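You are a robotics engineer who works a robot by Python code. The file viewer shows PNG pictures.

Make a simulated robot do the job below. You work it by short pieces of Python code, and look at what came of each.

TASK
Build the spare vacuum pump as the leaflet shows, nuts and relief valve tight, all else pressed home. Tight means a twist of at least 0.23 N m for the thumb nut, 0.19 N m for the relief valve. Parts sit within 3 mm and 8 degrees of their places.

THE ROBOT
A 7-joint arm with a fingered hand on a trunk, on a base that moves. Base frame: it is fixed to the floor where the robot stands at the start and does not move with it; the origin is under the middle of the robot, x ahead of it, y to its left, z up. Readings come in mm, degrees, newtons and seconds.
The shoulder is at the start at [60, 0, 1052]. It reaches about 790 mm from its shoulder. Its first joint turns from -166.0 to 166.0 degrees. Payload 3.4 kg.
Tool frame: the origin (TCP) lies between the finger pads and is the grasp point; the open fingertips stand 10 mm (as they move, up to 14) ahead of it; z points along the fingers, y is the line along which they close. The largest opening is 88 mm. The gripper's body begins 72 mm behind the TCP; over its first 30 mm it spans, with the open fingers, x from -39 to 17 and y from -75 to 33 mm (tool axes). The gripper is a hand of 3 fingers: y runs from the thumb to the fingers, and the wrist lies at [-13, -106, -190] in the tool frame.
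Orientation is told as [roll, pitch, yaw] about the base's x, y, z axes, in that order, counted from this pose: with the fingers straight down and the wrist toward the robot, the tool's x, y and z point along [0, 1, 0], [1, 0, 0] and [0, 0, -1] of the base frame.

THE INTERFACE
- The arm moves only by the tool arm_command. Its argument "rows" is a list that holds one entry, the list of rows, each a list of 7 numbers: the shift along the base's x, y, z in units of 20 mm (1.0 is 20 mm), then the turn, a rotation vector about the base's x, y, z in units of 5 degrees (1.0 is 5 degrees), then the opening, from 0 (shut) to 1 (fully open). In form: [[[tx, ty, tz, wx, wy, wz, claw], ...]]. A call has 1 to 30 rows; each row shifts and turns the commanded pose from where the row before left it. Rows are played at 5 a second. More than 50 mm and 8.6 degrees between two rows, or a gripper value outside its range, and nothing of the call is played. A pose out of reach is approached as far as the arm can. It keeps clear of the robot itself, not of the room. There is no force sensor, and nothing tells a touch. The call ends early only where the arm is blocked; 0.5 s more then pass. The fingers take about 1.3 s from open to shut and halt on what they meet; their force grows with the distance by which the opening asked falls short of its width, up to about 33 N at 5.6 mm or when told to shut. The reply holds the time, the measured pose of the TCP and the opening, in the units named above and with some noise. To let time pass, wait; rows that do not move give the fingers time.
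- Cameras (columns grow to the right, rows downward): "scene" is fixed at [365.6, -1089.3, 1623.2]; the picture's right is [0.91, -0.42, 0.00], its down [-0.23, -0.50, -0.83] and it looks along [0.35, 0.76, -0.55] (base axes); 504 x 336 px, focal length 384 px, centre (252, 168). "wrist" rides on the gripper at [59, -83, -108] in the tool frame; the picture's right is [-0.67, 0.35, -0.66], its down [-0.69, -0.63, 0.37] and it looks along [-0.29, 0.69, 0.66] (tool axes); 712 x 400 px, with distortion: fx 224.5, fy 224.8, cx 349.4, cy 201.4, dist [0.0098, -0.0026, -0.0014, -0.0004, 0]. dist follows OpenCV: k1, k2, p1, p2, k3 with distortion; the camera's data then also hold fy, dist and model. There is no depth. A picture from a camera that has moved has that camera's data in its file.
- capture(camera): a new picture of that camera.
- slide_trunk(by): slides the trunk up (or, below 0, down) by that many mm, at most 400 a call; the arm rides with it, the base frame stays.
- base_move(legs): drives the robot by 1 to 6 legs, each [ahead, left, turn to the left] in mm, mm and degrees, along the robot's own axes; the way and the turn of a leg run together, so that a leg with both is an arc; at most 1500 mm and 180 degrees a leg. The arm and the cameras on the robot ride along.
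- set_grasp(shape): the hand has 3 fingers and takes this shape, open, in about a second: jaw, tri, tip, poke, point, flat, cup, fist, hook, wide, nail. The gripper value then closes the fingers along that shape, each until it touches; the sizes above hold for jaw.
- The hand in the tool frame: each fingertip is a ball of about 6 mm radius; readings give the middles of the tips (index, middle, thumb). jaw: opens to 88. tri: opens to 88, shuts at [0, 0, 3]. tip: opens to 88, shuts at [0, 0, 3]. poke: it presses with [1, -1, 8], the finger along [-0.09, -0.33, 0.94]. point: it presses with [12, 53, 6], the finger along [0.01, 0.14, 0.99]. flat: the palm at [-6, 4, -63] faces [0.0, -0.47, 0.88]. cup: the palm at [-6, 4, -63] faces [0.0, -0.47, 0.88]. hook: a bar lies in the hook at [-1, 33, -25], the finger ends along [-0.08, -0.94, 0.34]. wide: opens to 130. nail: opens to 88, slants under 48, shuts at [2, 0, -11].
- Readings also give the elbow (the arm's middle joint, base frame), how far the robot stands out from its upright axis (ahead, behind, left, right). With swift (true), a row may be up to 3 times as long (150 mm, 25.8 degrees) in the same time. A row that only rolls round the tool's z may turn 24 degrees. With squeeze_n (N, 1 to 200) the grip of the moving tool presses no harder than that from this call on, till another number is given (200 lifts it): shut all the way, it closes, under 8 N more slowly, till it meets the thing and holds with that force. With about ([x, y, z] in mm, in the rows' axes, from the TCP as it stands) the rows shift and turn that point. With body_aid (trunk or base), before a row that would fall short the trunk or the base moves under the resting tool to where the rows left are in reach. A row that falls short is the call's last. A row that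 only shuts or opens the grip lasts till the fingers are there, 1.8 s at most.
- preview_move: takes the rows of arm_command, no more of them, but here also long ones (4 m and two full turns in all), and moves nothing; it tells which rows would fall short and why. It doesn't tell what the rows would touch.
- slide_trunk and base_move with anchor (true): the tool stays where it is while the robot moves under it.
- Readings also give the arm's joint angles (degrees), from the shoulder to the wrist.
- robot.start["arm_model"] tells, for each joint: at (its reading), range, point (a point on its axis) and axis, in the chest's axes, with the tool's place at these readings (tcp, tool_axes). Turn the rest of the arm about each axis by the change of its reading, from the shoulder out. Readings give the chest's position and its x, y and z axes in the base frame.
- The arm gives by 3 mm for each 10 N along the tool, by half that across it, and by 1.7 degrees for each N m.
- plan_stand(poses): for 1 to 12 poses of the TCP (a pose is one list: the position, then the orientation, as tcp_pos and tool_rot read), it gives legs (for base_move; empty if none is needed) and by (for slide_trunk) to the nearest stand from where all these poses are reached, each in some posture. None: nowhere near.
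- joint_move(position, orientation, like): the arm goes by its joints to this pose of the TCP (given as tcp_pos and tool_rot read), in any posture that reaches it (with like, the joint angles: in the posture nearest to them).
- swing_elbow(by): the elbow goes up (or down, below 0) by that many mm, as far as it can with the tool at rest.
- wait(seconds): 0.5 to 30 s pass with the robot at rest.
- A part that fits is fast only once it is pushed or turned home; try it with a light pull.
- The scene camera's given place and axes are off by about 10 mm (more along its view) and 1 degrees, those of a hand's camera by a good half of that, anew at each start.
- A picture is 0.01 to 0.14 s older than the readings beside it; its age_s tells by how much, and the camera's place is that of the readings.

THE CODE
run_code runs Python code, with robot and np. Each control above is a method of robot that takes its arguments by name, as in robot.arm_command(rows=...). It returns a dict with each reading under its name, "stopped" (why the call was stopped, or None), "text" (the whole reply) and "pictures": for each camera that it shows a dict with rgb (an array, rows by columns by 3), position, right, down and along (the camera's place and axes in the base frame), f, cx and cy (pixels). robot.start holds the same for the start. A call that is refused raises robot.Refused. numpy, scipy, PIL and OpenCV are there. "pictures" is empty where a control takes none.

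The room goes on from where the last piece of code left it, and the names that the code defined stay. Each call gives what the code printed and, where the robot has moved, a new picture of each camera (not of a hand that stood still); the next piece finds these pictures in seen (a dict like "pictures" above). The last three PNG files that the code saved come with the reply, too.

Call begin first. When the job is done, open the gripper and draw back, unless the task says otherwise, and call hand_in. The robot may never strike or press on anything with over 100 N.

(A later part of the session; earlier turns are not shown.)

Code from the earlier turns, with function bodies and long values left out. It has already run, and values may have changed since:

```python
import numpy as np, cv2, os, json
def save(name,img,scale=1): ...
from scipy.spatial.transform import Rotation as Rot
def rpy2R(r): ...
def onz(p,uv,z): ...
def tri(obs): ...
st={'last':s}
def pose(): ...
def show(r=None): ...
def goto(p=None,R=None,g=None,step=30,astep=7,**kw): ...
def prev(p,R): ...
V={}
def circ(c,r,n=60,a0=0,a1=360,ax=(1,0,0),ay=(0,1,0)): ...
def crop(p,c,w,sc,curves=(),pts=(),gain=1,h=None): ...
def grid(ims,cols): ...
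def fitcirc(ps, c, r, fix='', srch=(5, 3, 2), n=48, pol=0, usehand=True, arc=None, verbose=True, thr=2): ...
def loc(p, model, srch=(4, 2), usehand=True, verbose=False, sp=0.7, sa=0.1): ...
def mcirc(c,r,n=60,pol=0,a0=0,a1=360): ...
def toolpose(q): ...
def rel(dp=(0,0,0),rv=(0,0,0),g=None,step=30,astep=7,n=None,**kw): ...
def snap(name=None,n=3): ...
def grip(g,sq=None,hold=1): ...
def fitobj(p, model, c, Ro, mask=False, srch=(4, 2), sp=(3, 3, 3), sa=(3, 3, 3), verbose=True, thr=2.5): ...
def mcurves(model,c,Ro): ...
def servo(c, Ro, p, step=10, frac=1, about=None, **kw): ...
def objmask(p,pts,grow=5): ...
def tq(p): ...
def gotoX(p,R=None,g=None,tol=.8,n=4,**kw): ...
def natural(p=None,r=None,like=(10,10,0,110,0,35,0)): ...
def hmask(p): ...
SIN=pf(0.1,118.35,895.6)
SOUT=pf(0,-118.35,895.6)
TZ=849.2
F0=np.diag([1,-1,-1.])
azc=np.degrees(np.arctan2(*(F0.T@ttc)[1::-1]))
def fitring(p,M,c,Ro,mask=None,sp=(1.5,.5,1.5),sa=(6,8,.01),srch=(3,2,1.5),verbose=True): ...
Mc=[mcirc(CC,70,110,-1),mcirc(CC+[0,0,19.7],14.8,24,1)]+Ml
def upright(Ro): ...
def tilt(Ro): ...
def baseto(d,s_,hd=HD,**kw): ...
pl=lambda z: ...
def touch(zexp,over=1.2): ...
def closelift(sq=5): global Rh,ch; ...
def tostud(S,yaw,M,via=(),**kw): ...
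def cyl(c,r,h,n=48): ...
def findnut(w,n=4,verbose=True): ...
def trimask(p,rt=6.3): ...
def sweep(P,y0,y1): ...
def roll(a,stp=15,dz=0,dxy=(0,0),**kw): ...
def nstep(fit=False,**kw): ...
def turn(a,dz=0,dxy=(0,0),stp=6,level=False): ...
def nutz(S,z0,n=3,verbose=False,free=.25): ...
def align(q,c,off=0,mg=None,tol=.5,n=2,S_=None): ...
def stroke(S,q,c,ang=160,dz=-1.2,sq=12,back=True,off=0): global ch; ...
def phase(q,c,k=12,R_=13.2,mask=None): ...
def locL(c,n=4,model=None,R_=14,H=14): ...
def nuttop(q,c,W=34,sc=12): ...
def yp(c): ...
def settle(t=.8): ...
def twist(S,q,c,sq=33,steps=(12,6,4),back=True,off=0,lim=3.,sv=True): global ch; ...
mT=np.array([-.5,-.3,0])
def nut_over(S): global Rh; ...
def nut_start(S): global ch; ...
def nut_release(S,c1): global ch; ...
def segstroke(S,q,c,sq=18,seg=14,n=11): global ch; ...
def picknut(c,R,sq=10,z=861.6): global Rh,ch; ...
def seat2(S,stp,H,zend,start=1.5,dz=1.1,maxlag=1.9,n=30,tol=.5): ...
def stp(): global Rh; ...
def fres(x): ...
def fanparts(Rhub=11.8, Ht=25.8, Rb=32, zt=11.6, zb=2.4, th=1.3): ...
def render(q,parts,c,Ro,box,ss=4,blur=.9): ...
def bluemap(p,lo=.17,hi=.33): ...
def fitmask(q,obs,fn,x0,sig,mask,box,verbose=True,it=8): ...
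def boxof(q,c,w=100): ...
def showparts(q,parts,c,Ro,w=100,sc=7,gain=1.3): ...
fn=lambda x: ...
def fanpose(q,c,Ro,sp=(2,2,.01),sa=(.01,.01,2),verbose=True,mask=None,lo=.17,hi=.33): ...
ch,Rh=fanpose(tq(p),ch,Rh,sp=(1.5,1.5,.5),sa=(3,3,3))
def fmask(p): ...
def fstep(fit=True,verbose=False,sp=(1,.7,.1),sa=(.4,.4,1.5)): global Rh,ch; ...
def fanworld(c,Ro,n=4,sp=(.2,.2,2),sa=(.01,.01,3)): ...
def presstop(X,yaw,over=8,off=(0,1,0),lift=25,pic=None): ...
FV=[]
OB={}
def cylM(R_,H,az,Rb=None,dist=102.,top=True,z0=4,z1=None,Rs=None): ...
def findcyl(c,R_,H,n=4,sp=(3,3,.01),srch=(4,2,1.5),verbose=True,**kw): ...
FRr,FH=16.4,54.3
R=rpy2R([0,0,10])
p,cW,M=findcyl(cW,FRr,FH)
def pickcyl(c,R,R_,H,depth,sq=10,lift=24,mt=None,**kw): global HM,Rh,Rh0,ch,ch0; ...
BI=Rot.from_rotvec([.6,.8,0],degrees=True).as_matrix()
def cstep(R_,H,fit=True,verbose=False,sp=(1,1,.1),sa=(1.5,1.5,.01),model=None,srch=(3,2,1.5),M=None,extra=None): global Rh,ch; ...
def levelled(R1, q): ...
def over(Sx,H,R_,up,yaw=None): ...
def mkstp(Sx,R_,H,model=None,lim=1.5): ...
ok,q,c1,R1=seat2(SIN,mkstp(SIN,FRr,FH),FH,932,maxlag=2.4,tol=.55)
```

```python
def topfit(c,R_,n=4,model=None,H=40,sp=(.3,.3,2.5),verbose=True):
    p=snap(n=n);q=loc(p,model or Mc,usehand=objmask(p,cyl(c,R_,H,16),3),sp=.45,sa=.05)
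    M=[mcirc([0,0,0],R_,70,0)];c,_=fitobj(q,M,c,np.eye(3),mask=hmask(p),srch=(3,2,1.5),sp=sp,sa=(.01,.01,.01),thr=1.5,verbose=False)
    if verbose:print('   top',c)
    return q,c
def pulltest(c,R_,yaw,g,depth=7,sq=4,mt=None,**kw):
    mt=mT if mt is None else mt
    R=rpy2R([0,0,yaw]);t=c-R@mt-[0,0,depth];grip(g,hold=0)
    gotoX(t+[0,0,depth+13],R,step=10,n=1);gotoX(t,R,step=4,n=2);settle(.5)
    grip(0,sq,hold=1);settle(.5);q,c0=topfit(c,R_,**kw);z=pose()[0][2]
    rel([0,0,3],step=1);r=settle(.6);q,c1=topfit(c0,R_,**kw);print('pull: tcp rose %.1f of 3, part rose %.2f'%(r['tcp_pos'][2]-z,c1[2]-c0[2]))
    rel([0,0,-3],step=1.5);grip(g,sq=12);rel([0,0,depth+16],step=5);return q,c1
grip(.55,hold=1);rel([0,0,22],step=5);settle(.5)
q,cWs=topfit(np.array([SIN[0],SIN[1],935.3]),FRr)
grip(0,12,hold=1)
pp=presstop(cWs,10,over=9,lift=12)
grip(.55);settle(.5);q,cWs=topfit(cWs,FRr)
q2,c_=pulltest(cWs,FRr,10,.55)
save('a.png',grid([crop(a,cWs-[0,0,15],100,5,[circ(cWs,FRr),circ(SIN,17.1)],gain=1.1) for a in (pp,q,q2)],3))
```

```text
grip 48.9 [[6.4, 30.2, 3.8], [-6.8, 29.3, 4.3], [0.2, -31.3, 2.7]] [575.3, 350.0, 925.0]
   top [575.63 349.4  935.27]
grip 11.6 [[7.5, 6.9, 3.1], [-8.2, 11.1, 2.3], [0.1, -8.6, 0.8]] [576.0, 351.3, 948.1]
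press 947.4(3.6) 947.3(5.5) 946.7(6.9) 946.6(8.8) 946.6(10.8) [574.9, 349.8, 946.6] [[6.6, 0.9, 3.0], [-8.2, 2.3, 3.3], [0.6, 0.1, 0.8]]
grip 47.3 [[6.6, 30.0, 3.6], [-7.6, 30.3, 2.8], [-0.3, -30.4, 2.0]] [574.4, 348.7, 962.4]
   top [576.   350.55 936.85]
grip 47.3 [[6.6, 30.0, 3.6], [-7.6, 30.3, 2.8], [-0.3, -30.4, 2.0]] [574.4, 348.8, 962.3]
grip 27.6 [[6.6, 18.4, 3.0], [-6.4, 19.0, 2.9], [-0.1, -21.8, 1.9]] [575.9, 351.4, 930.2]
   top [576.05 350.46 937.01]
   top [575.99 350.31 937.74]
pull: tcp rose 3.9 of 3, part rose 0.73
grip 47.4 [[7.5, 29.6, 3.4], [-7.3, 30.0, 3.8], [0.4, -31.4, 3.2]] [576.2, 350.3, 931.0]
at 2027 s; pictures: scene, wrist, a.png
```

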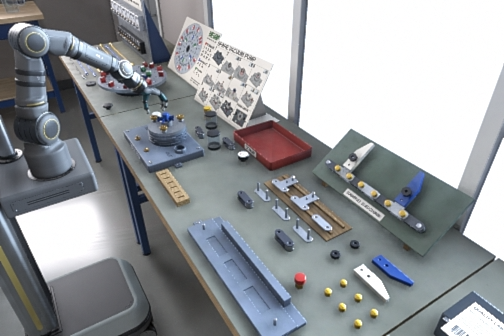

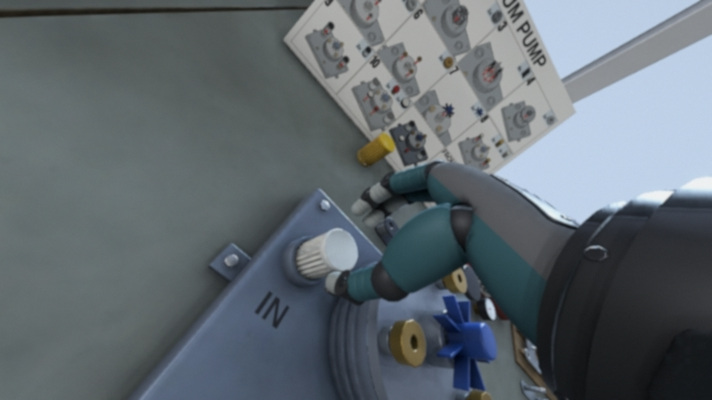

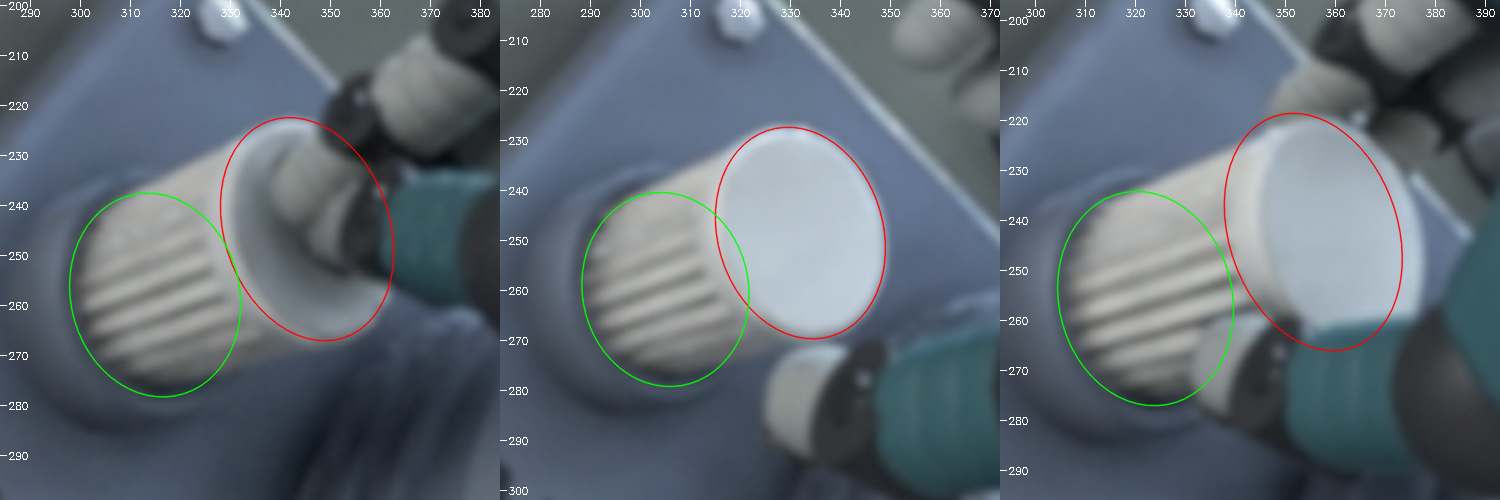

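```python
rel([0,0,5]);grip(0,12,hold=2)
pp=presstop(np.array([SIN[0],SIN[1],935.6]),10,over=10,lift=25)
grip(.55,sq=12);settle(.5);q,cWs=topfit(np.array([SIN[0],SIN[1],935.3]),FRr)
cY=np.r_[OB['Y'][:2],TZ+FH]
show(goto([600,350,1000],step=25))
R=rpy2R([0,0,25]);t=cY-R@mT;t[2]=985;print(prev(t-[0,0,90],R))
baseto(-270,400)
natural(t,[0,0,25]);t[2]=925;show(gotoX(t,R,step=15,n=2));settle(.5)
p,cY,M=findcyl(cY,FRr,FH);print(cY)
save('a.png',crop(p,cY-[0,0,20],100,7,mcurves(M,cY,np.eye(3)),gain=1.1))
```

```text
grip 0.0 [[7.5, 0.5, 2.6], [-7.1, 0.5, 2.9], [-0.3, -4.4, 1.5]] [576.6, 349.1, 957.8]
press 946.1(2.0) 945.9(3.8) 945.8(5.7) 945.7(7.6) 945.6(9.5) [576.5, 348.7, 945.6] [[6.9, -0.3, 3.0], [-7.6, -0.3, 1.5], [-0.6, -2.1, 2.2]]
grip 48.0 [[6.8, 29.7, 3.6], [-7.3, 29.9, 3.5], [-0.2, -31.2, 3.0]] [574.2, 348.7, 973.9]
   top [575.24 349.06 935.51]
t 2046.0 tcp [600.8, 349.9, 1000.5] rot [-0.1, 0.0, 10.0] w 48.4 j [-43.7, 7.2, -28.4, 111.5, -10.9, 26.5, 22.2] stop None
every row is in reach
fingertips at the last pose, as now bent (base frame): [[825.0, 400.0, 891.0], [831.0, 388.0, 890.0], [773.0, 368.0, 891.0]]
base [138.2, 216.6, 7.3] d,s [-275.52  394.15] t 2047.3 stop None chest 1050.7
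t 2049.3 tcp [802.8, 381.1, 986.3] rot [-0.1, 0.3, 25.1] w 48.4 j [-2.0, 45.8, 2.9, 56.6, 9.3, 42.2, -19.2] stop None
t 2052.6 tcp [800.0, 381.8, 925.9] rot [0.1, -0.1, 25.0] w 48.4 j [-0.9, 48.3, 4.5, 63.5, 10.4, 32.6, -21.7] stop None
  obj d [-0.63  0.39 -0.   -0.   -0.   -0.  ] n 127 inl 83 med 0.25
[801.88 380.62 903.5 ]
at 2053 s; pictures: scene, wrist, a.png
```

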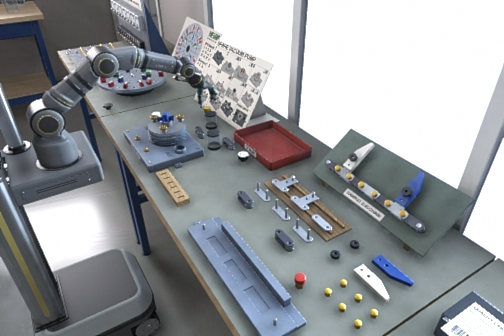

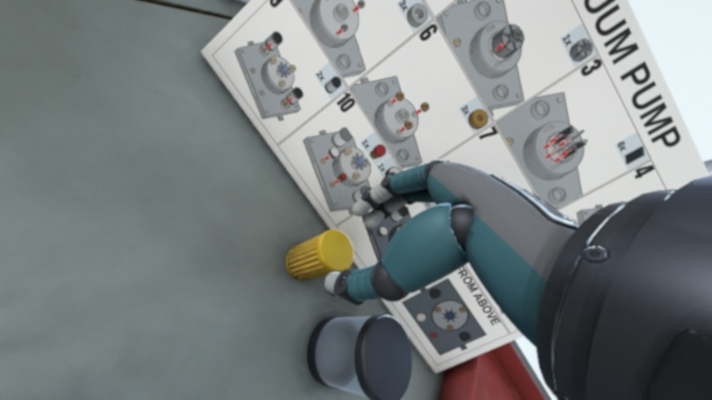

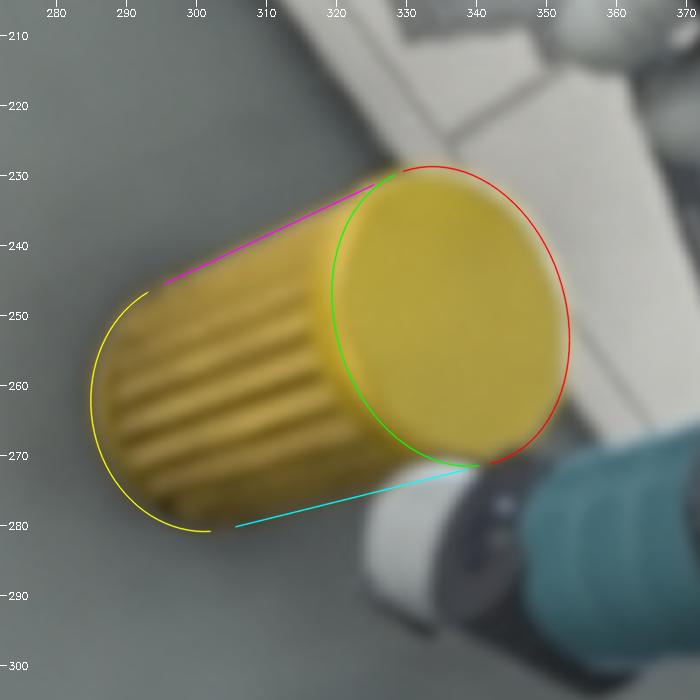

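```python
pickcyl(cY,R,FRr,FH,7)
```

```text
in tool [-1.08  0.51 -6.43]
in tool [-0.    0.11 -7.59]
  obj d [-0.67  0.69  0.01  0.87  0.94 -0.  ] n 93 inl 79 med 0.15
  ring [-0.67  0.8  -7.57] tilt [ 0.87  0.94 -0.  ]
grip 26.9 [[8.1, 17.9, 2.8], [-7.2, 16.8, 3.4], [0.5, -23.2, 1.9]] [803.6, 379.8, 896.0]
grip 24.5 [[6.5, 18.3, 3.6], [-6.8, 16.5, 3.4], [1.0, -21.9, 3.0]] [803.6, 379.8, 896.1]
[[6.9, 17.0, 2.9], [-6.8, 16.5, 3.4], [0.4, -21.6, 3.0]] 24.8
  obj d [-0.93 -0.8   0.21  0.36  2.31 -0.  ] n 77 inl 70 med 0.09
  ring [-0.93 -0.69 -7.38] tilt [ 0.36  2.31 -0.  ]
at 2063 s; pictures: scene, wrist, a.png
```

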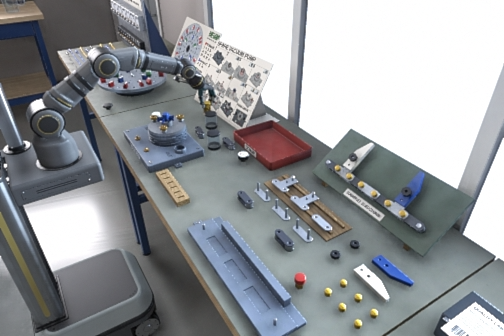

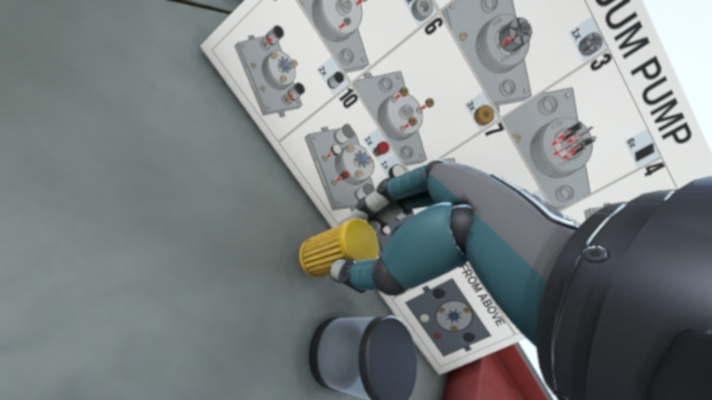

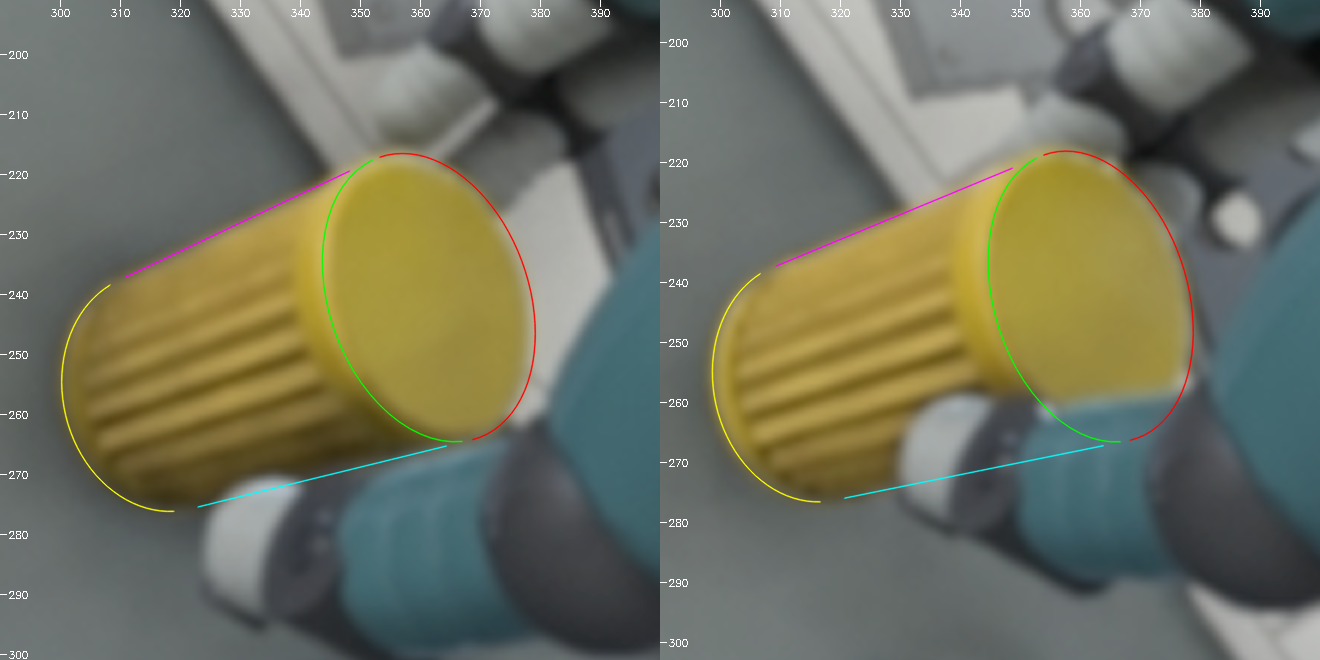

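```python
show(goto([785,378,990],step=20));show(goto([700,330,1065],[0,0,15],step=25))
baseto(-305,300)
show(goto([SOUT[0],SOUT[1],1060],[0,0,15],step=25))
natural([SOUT[0],SOUT[1],1040],[0,0,15])
show(goto([SOUT[0],SOUT[1],985],[0,0,15],step=20));settle(.5)
q,c1,R1=over(SOUT,FH,FRr,10)
save('a.png',grid([crop(q,c1-[0,0,35],120,6,mcurves(HM,c1,R1)+[circ(SOUT,17.1)],gain=1.2),crop(q,(290,230),280,2.5,[m[0] for m in Mc])],2))
```

```text
t 2063.9 tcp [784.6, 377.5, 991.2] rot [-0.1, 0.0, 25.1] w 24.8 j [-1.1, 39.8, 4.0, 65.6, 9.5, 38.9, -19.7] stop None
t 2065.5 tcp [701.5, 329.0, 1064.7] rot [0.2, 0.1, 14.6] w 24.8 j [-2.8, 13.9, -1.2, 89.8, 5.8, 39.7, -8.5] stop None
base [124.9, 117.2, 7.6] d,s [-301.6   297.32] t 2066.8 stop None chest 1050.8
t 2068.9 tcp [605.2, 113.4, 1061.6] rot [0.0, 0.1, 15.2] w 24.8 j [9.7, -2.7, -7.0, 110.5, 22.1, 40.0, -37.4] stop None
t 2070.4 tcp [606.0, 114.4, 1040.4] rot [0.0, 0.0, 15.2] w 24.8 j [-15.4, -2.0, -31.7, 113.2, 22.7, 36.2, -38.7] stop None
t 2071.5 tcp [606.0, 115.5, 984.6] rot [-0.1, 0.1, 14.6] w 24.7 j [-14.5, 3.1, -31.6, 119.3, 35.0, 27.9, -50.6] stop None
  obj d [ 0.12 -0.55  0.02 -0.59  0.75 -0.  ] n 76 inl 63 med 0.23
  ring [-0.75 -0.6  -7.36] tilt [1.02 2.33 0.01]
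  loc [-1.19 -0.05 -0.63 -0.02  0.01  0.09] n 139 inl 102 med 0.19
foot [-0.38  0.48  9.9 ] tilt 1.652212796574785
t 2074.1 tcp [608.0, 114.2, 953.5] rot [-0.7, -1.1, 14.6] w 24.8 j [-11.6, 6.4, -29.2, 122.8, 49.0, 22.8, -64.9] stop None
at 2074 s; pictures: scene, wrist, a.png
```

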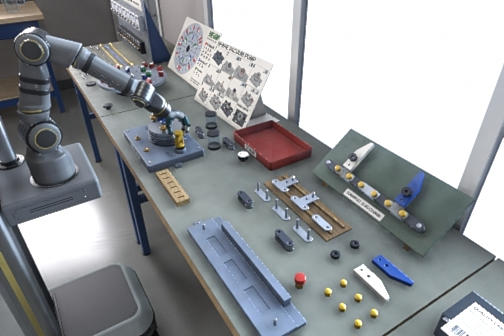

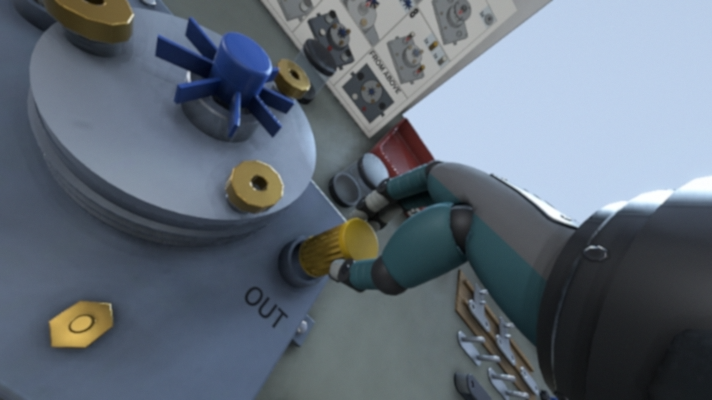

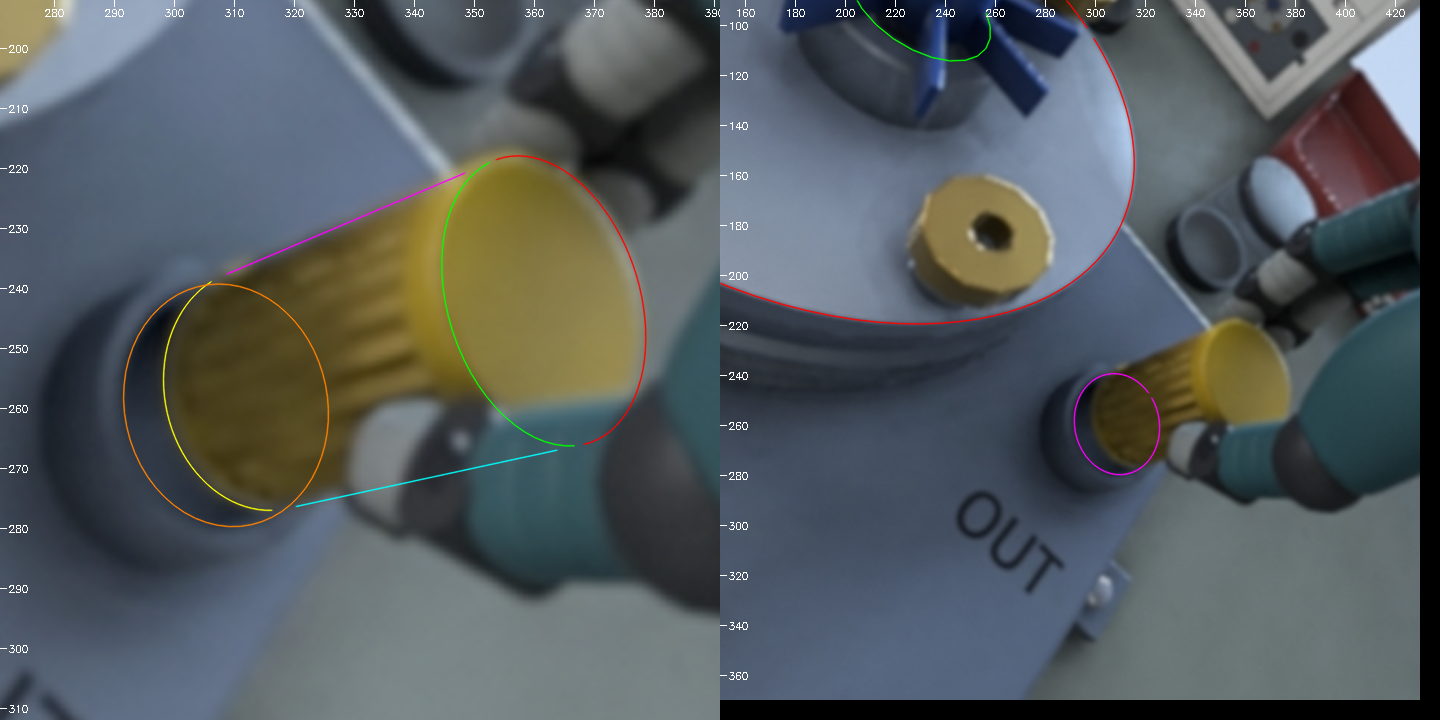

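```python
Mc_old=Mc;Mc=[Mc[0]]+Mc[2:]
rel([0,0,-4],step=3);settle(.5)
ok,q,c1,R1=seat2(SOUT,mkstp(SOUT,FRr,FH),FH,932,maxlag=2.4,tol=.55);show();print(c1,st['last']['fingertips'])
i0=crop(q,c1-[0,0,30],100,5,mcurves(HM,c1,R1)+[circ(SOUT,17.1)],gain=1.2);ims=[i0]
if c1[2]<937.5:
    grip(.55,hold=1);rel([0,0,26],step=5);settle(.5)
    q,cYs=topfit(np.array([SOUT[0],SOUT[1],935.3]),FRr);ims.append(crop(q,cYs-[0,0,15],100,5,[circ(cYs,FRr),circ(SOUT,17.1)],gain=1.1))
    grip(0,12,hold=2)
    pp=presstop(np.array([SOUT[0],SOUT[1],935.6]),15,over=10,lift=15)
    grip(.55,sq=12);settle(.5);q,cYs=topfit(np.array([SOUT[0],SOUT[1],935.3]),FRr);ims.append(crop(q,cYs-[0,0,15],100,5,[circ(cYs,FRr),circ(SOUT,17.1)],gain=1.1))
save('a.png',grid(ims,3))
```

```text
e -0.04 0.30 up 5.57 lag 0.0 [-1.29 -0.49 -7.38]
  e -0.00 -0.73 up 4.59 lag 0.0 [-1.44 -0.49 -7.38]
  e -0.45 0.64 up 3.20 lag 0.0 [-1.14 -0.27 -7.38]
  e -0.31 -0.22 up 3.14 lag 0.0 [-1.12 -0.23 -7.38]
  e -0.38 -0.06 up 1.46 lag 0.0 [-1.18 -0.12 -7.38]
  e 0.38 -0.19 up 0.56 lag 0.2 [-1.18 -0.12 -7.38]
  e 0.95 -0.19 up -0.65 lag 0.1 [-1.18 -0.12 -7.38]
  e -0.12 0.54 up -2.50 lag 0.0 [-1.18 -0.12 -7.38]
  e -0.40 -0.25 up -3.05 lag 1.1 [-1.18 -0.12 -7.38]
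  e 0.26 0.23 up -5.68 lag 0.0 [-1.18 -0.12 -7.38]
  e -0.32 0.34 up -7.81 lag 0.0 [-1.18 -0.12 -7.38]
  e 0.18 0.15 up -9.39 lag 0.1 [-1.18 -0.12 -7.38]
  e -0.23 0.51 up -10.57 lag 0.5 [-1.18 -0.12 -7.38]
  e -0.15 -0.33 up -12.57 lag 0.1 [-1.18 -0.12 -7.38]
  e 0.36 -0.39 up -14.05 lag 0.3 [-1.18 -0.12 -7.38]
  e 0.45 0.85 up -14.96 lag 1.0 [-1.18 -0.12 -7.38]
  e -0.21 0.38 up -15.66 lag 1.8 [-1.18 -0.12 -7.38]
  e 0.19 0.30 up -16.36 lag 2.5 [-1.18 -0.12 -7.38]
resist
t 2087.4 tcp [608.5, 114.8, 927.4] rot [-0.7, -1.2, 14.6] w 25.8 j [-12.7, 10.6, -30.7, 124.1, 62.7, 21.4, -78.0] stop None
[607.47 113.41 933.51] [[7.0, 17.3, 2.4], [-6.9, 15.6, 2.6], [-0.2, -22.0, 2.2]]
grip 47.9 [[6.9, 29.6, 3.3], [-6.9, 29.8, 2.3], [0.4, -31.1, 2.9]] [607.7, 115.2, 924.4]
   top [606.31 114.84 934.1 ]
grip 0.0 [[6.2, 0.1, 2.5], [-8.2, 0.8, 3.1], [-2.1, -1.2, 2.1]] [607.6, 114.3, 949.5]
press 946.8(2.7) 946.7(4.6) 946.2(6.1) 946.0(7.9) 945.8(9.7) [606.9, 113.9, 945.8] [[6.3, 0.2, 3.4], [-8.2, 0.8, 3.1], [-0.7, 0.2, 1.2]]
grip 50.2 [[6.6, 30.4, 3.5], [-7.1, 30.5, 4.7], [0.4, -30.9, 3.6]] [605.9, 114.1, 965.7]
   top [606.49 114.46 934.29]
at 2107 s; pictures: scene, wrist, a.png
```

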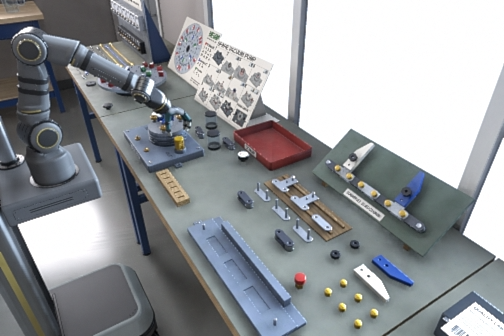

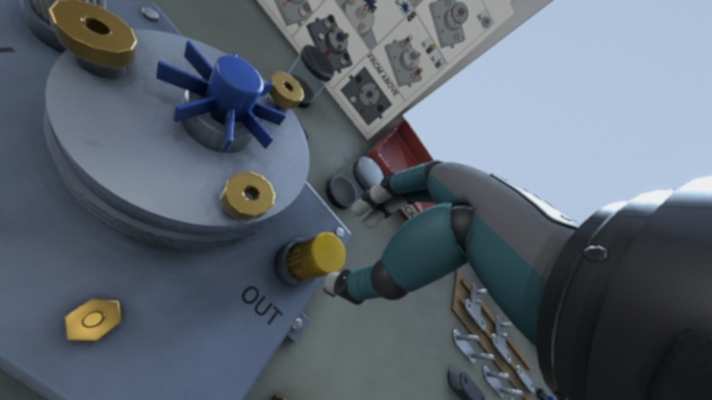

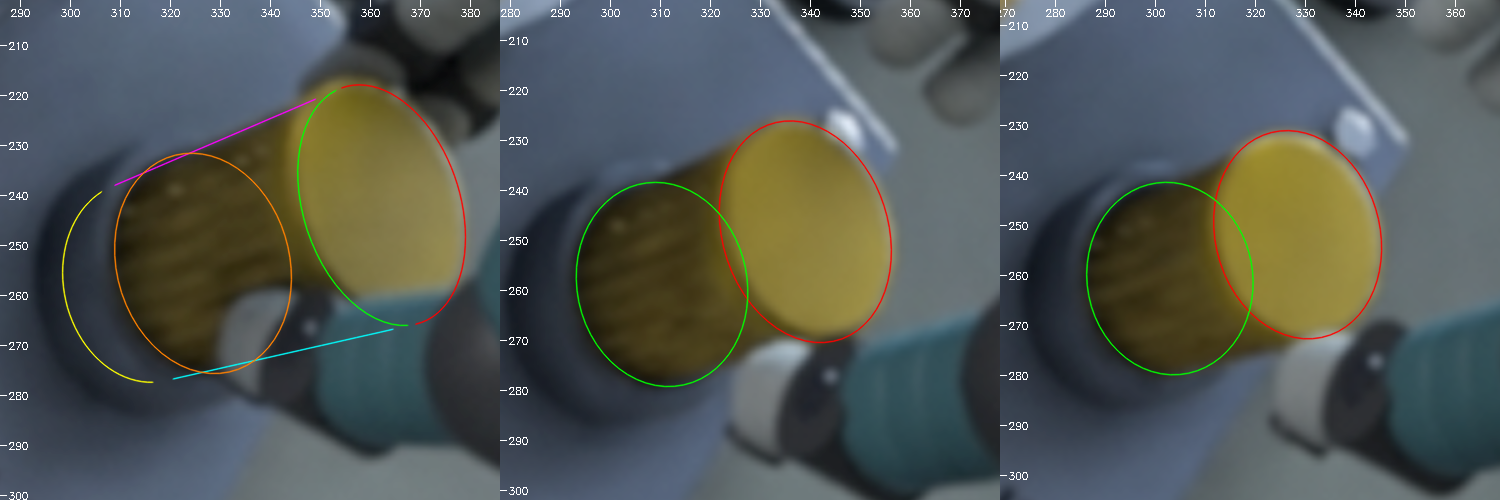

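```python
show(rel([0,0,50],step=20));grip(.85)
JB=onz(FV[0],(541/1.3,433/1.3),912);print(JB)
JV=[]
for off,y in [([-10,-20,55],10),([0,-10,50],65),([10,-30,60],-35)]:
    P_=JB+off;t=prev(P_,[0,0,y]);print(t[:50])
    show(goto(P_+[0,0,45],[0,0,y],step=30));goto(P_,step=20);settle();JV.append(snap(n=5));rel([0,0,45],step=25)
save('a.png',grid([crop(q,JB-[0,0,30],130,5,gain=1.5) for q in JV],3))
```

```text
t 2108.5 tcp [605.6, 114.1, 1016.4] rot [-0.4, 0.0, 14.7] w 50.2 j [-19.1, -0.5, -35.4, 116.4, 25.9, 32.0, -41.9] stop None
grip 76.8 [[7.1, 43.6, 4.1], [-6.6, 43.8, 4.0], [-0.4, -43.7, 3.4]] [605.6, 114.2, 1016.4]
[737.23 149.45 912.  ]
every row is in reach
fingertips at the last pose,
t 2111.2 tcp [727.8, 130.8, 1012.7] rot [0.0, 0.1, 9.9] w 76.6 j [-15.0, 27.8, -34.8, 85.6, 39.4, 39.6, -37.9] stop None
every row is in reach
fingertips at the last pose,
t 2116.3 tcp [735.5, 137.8, 1007.3] rot [0.2, -0.2, 65.2] w 76.6 j [9.8, 47.6, -16.2, 50.7, 49.5, 78.6, -86.2] stop None
every row is in reach
fingertips at the last pose,
t 2123.6 tcp [746.4, 120.8, 1017.4] rot [0.1, 0.0, -35.0] w 76.6 j [-36.2, 45.5, -63.6, 75.3, 26.0, 47.8, 24.0] stop None
at 2126 s; pictures: scene, wrist, a.png
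```

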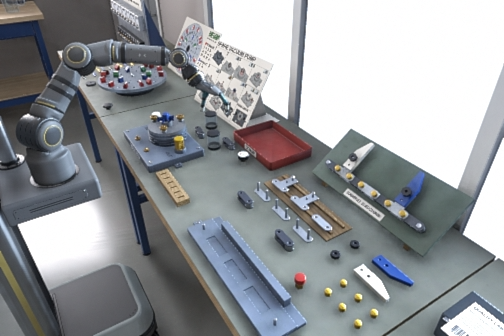

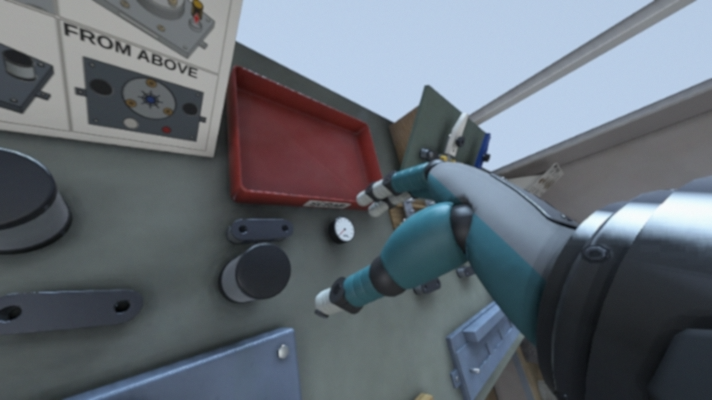

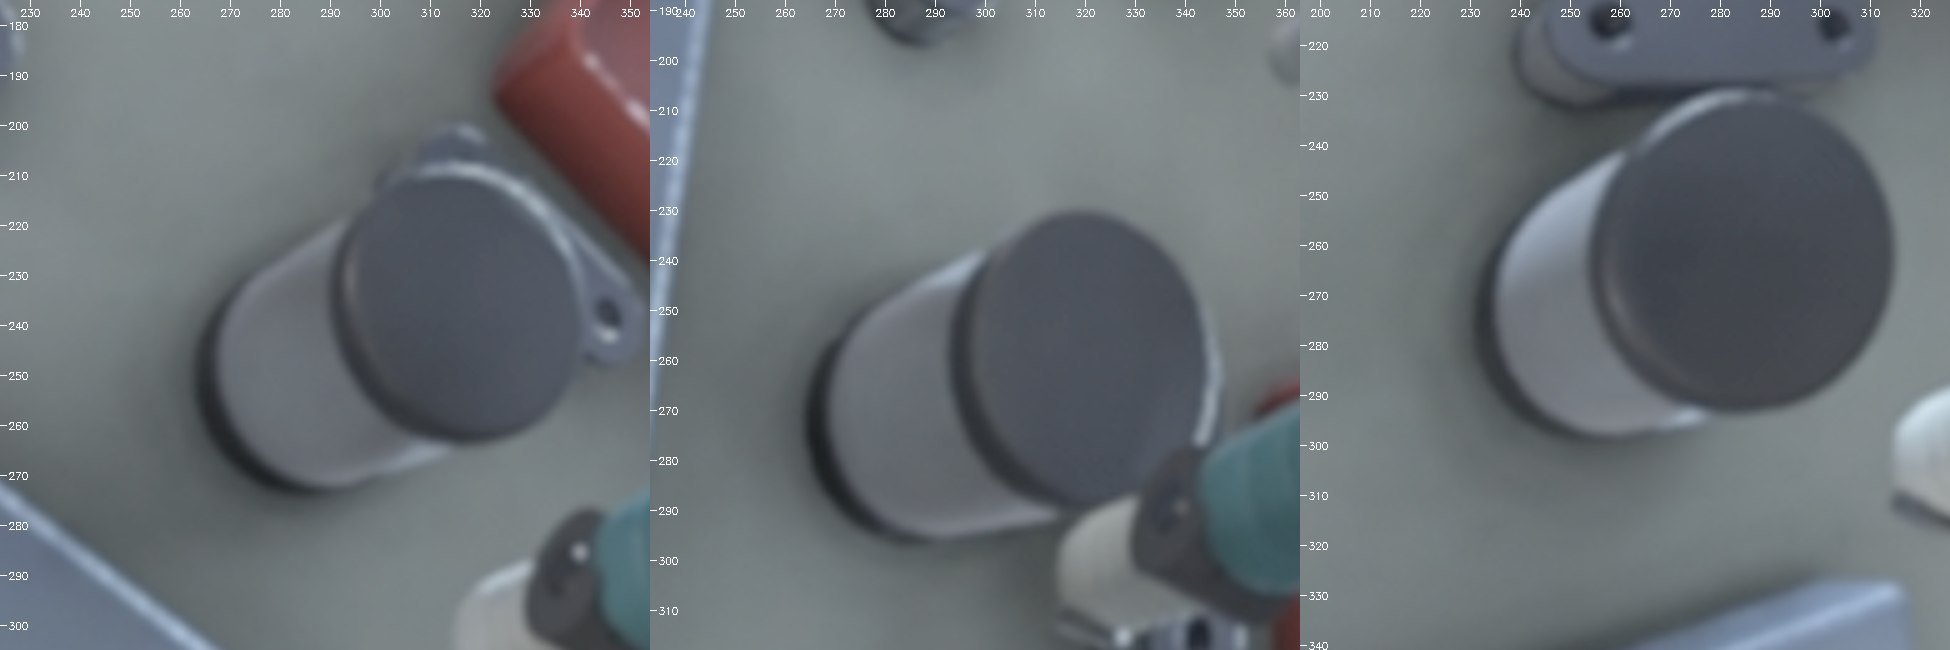

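```python
X,e=tri([(JV[0],(317.5,235)),(JV[1],(322,260)),(JV[2],(286.5,260))]);print(X,e)
xt=fitcirc(JV,X,25.5,srch=(3,2,1.5),arc='far')
xc=fitcirc(JV,xt[:3]-[0,0,5],xt[3],fix='xy',srch=(3,2,1.5),arc='near',pol=1)
xr=fitcirc(JV,[xt[0],xt[1],TZ+7],xt[3],fix='xy',srch=(3,2,1.5),arc='near',pol=-1)
xb=fitcirc(JV,[xt[0],xt[1],TZ],xt[3],fix='xy',srch=(3,2,1.5),arc='near',pol=1)
cu=[circ(a[:3],a[3]) for a in(xt,xc,xr,xb)]
save('a.png',grid([crop(q,JB-[0,0,30],110,5.5,cu,gain=1.5) for q in JV],3))
save('b.png',grid([crop(q,np.array([xt[0],xt[1],870]),80,8,gain=1.6) for q in (V['lf2'],FV[0],V['n3side'])]+[crop(V['fan1'],np.array([791,302,870.]),80,8,gain=1.6)],2))
```

```text
[746.2  139.18 910.14] [0.2, 0.3, 0.5]
  circle [745.81 139.44 911.41  26.05] n 124 med 0.27
  circle [745.81 139.44 906.34  25.3 ] n 123 med 0.19
  circle [745.81 139.44 858.63  24.69] n 138 med 0.25
  circle [745.81 139.44 849.51  26.  ] n 115 med 0.23
at 2126 s; pictures: a.png, b.png
```

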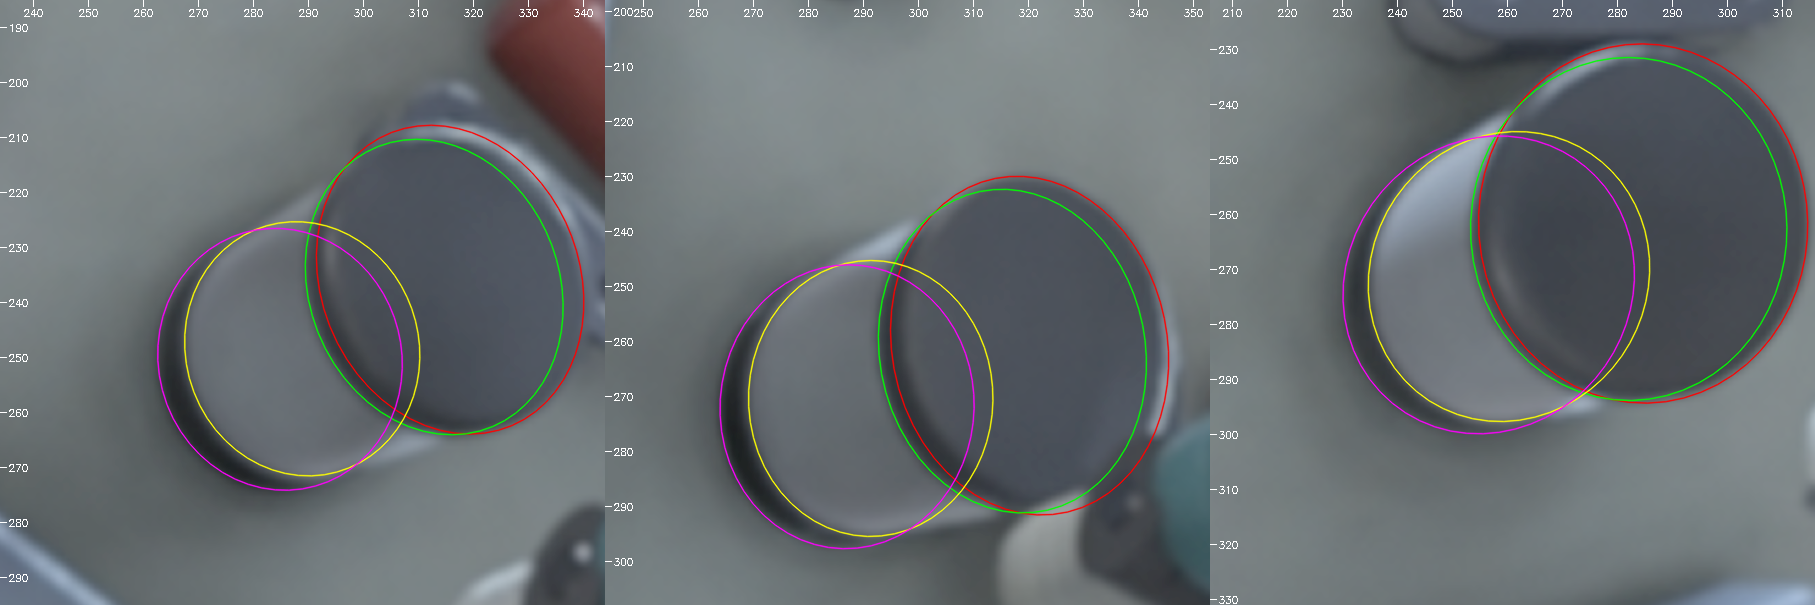

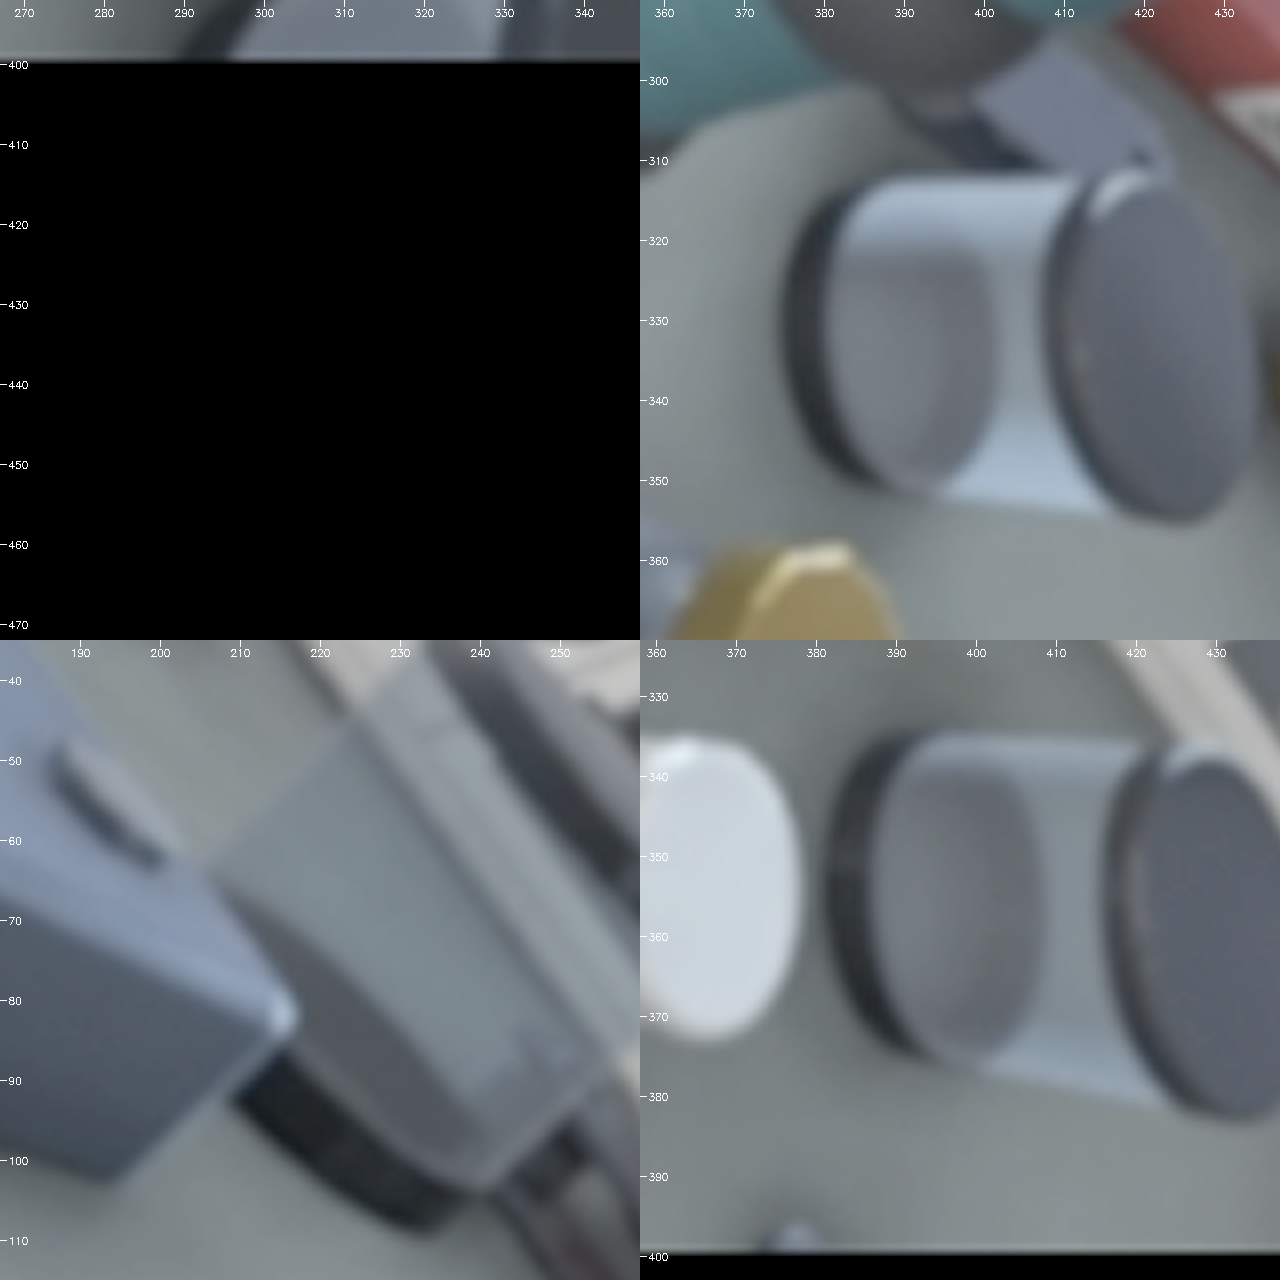

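```python
JH=62.2;JR=26.
cylM0=cylM
def jarM(az,dist=102.):
    da=np.degrees(np.arccos(JR/dist))
    return [mcirc([0,0,0],26.05,50,0,az+da,az+360-da),mcirc([0,0,-5.1],25.3,36,1,az-da+10,az+da-10),mcirc([0,0,-52.8],24.7,36,-1,az-da+10,az+da-10),mcirc([0,0,-61.9],26.,40,1,az-da+8,az+da-8)]
def cylM(R_,H,az,dist=102.,**kw):
    return jarM(az,dist) if R_==JR else cylM0(R_,H,az,dist=dist,**kw)
cB=np.array([745.8,139.4,911.4]);R=rpy2R([0,0,8])
natural([735,139,1000],[0,0,8]);grip(.8)
t=cB-R@mT;t[2]=932;show(gotoX(t,R,step=15,n=2));settle(.5)
p,cB,M=findcyl(cB,JR,JH);print(cB)
save('b.png',crop(p,cB-[0,0,25],120,6,mcurves(M,cB,np.eye(3)),gain=1.4))
pickcyl(cB,R,JR,JH,7,sq=12)
```

```text
t 2128.6 tcp [734.5, 137.4, 999.7] rot [0.1, 0.1, 8.1] w 76.6 j [14.3, 26.4, 6.1, 84.8, 6.5, 32.5, -14.5] stop None
grip 70.1 [[6.7, 41.1, 3.1], [-7.6, 40.3, 2.6], [-0.7, -41.9, 2.4]] [734.2, 137.6, 999.5]
t 2133.2 tcp [747.4, 139.7, 932.8] rot [0.1, -0.5, 8.0] w 69.8 j [14.8, 33.9, 7.0, 86.6, 7.1, 23.0, -16.3] stop None
  obj d [ 0.26 -0.21  0.    0.    0.    0.  ] n 141 inl 122 med 0.13
[746.06 139.19 911.4 ]
in tool [-1.27  0.16 -6.97]
in tool [-1.46 -0.17 -6.29]
in tool [-0.1  -0.9  -7.44]
  obj d [ 0.05  0.07  0.01 -0.12 -0.16  0.  ] n 116 inl 113 med 0.16
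  ring [-0.05 -0.83 -7.43] tilt [-0.12 -0.16  0.  ]
grip 43.0 [[8.2, 28.0, 3.1], [-8.4, 28.4, 3.0], [0.2, -27.9, 2.2]] [746.9, 138.6, 904.0]
grip 41.6 [[7.2, 26.5, 3.1], [-8.0, 26.5, 3.1], [0.2, -27.9, 2.2]] [746.8, 138.6, 904.1]
[[7.5, 27.1, 3.8], [-8.5, 27.1, 2.4], [0.2, -27.9, 2.2]] 41.4
  obj d [ 0.62  1.9   0.03  0.09 -1.31  0.  ] n 107 inl 93 med 0.2
  ring [ 0.52  1.   -7.41] tilt [ 0.09 -1.31  0.  ]
at 2144 s; pictures: scene, wrist, b.png, a.png
```

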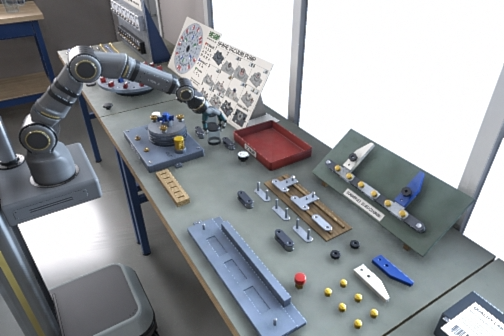

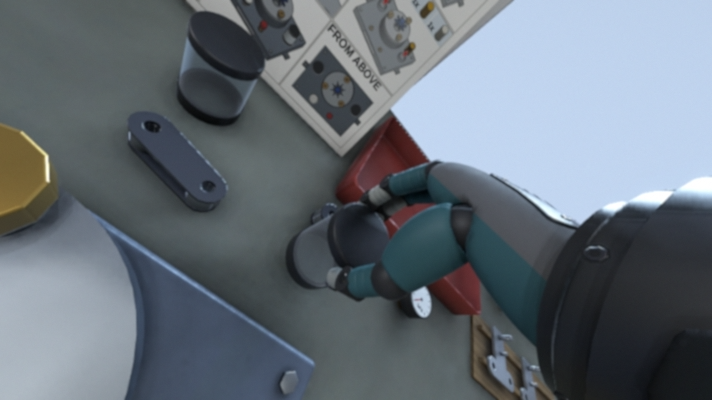

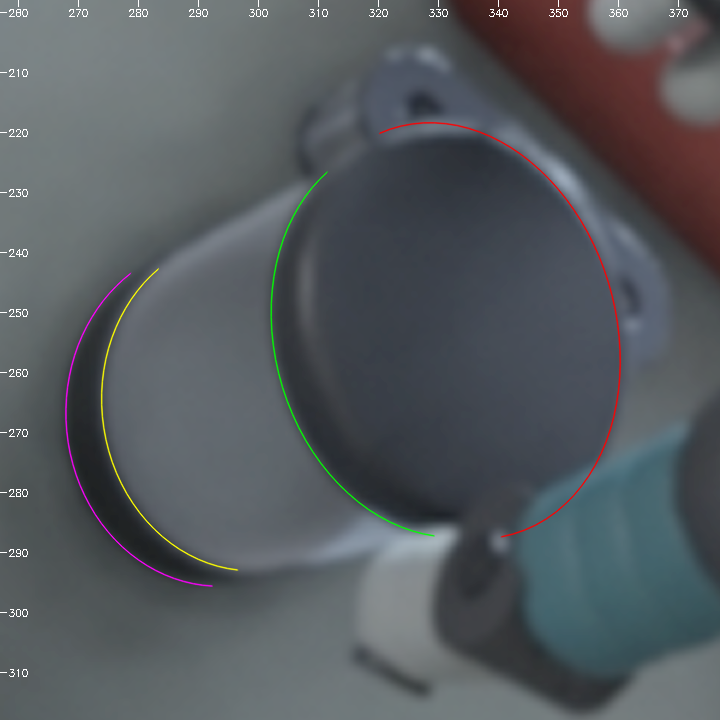

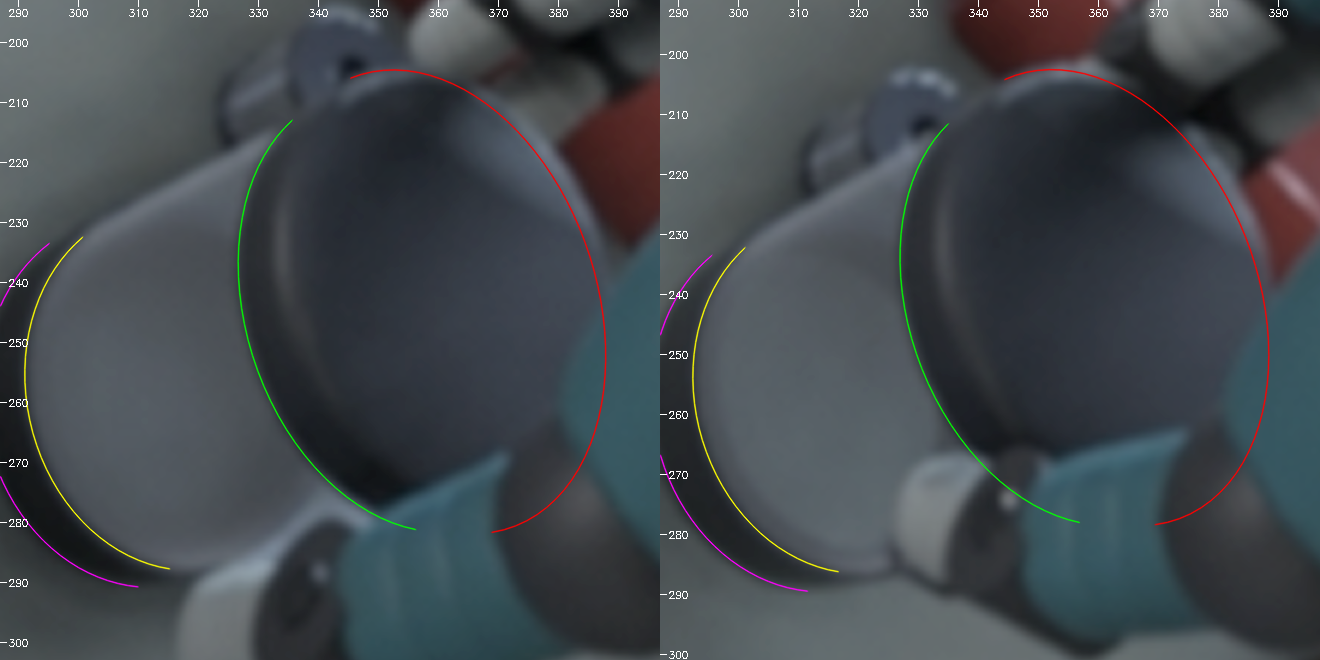

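```python
BI=np.eye(3)
show(goto([745,135,1020],step=20))
show(goto([SOUT[0],SOUT[1],1020],[0,0,10],step=20));settle(.5)
q,c1,R1=over(SOUT,JH,JR,47);i0=crop(q,c1-[0,0,45],140,5,mcurves(HM,c1,R1)+[circ(cYs,FRr),circ(SOUT,20.3)],gain=1.4)
e=(c1-R1[:,2]*JH-SOUT)
if np.linalg.norm(e[:2])<2.2:
    q,c1,R1=over(SOUT,JH,JR,25);q,c1,R1=over(SOUT,JH,JR,8)
save('a.png',grid([i0,crop(q,c1-[0,0,45],140,5,mcurves(HM,c1,R1)+[circ(cYs,FRr),circ(SOUT,20.3)],gain=1.4)],2))
```

```text
t 2145.5 tcp [746.8, 136.5, 1020.4] rot [0.0, 0.3, 7.9] w 41.2 j [13.7, 28.1, 5.5, 78.2, 5.8, 37.6, -13.6] stop None
t 2148.4 tcp [605.3, 116.9, 1022.3] rot [0.4, 0.1, 10.3] w 41.1 j [23.5, -1.5, 8.2, 116.7, 21.9, 31.2, -33.3] stop None
  obj d [-0.    0.01  0.01  0.06  0.07  0.  ] n 103 inl 81 med 0.26
  ring [ 0.26  1.22 -7.4 ] tilt [ 0.26 -0.67 -0.  ]
  loc [-0.59  0.4  -0.42  0.01  0.    0.03] n 168 inl 111 med 0.22
foot [-1.18 -0.56 46.2 ] tilt 0.06591140573229969
t 2150.5 tcp [604.5, 113.4, 997.0] rot [0.6, -0.3, 10.2] w 40.6 j [23.6, 0.3, 7.6, 119.8, 26.7, 26.9, -38.8] stop None
  obj d [0.2  0.21 0.02 0.17 0.05 0.  ] n 96 inl 78 med 0.17
  ring [ 0.46  1.43 -7.39] tilt [ 0.42 -0.6  -0.  ]
  loc [-0.26  0.05 -0.19 -0.   -0.01  0.04] n 140 inl 107 med 0.18
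foot [ 0.6   0.42 25.28] tilt 0.12473622866580691
t 2152.1 tcp [605.9, 114.5, 976.2] rot [0.6, -0.3, 10.2] w 40.6 j [23.5, 2.7, 7.8, 121.2, 29.7, 23.2, -42.3] stop None
  obj d [ 0.02 -0.02  0.02 -0.08 -0.04 -0.  ] n 89 inl 76 med 0.14
  ring [ 0.48  1.4  -7.39] tilt [ 0.35 -0.64 -0.  ]
  loc [-1.29 -0.16  0.16  0.01 -0.    0.05] n 130 inl 104 med 0.17
foot [-0.31  1.2   7.96] tilt 0.04636430973357349
t 2153.6 tcp [606.2, 115.1, 958.1] rot [0.6, -0.3, 10.2] w 40.6 j [23.8, 4.4, 8.3, 122.8, 33.3, 20.2, -46.3] stop None
at 2154 s; pictures: scene, wrist, a.png
```

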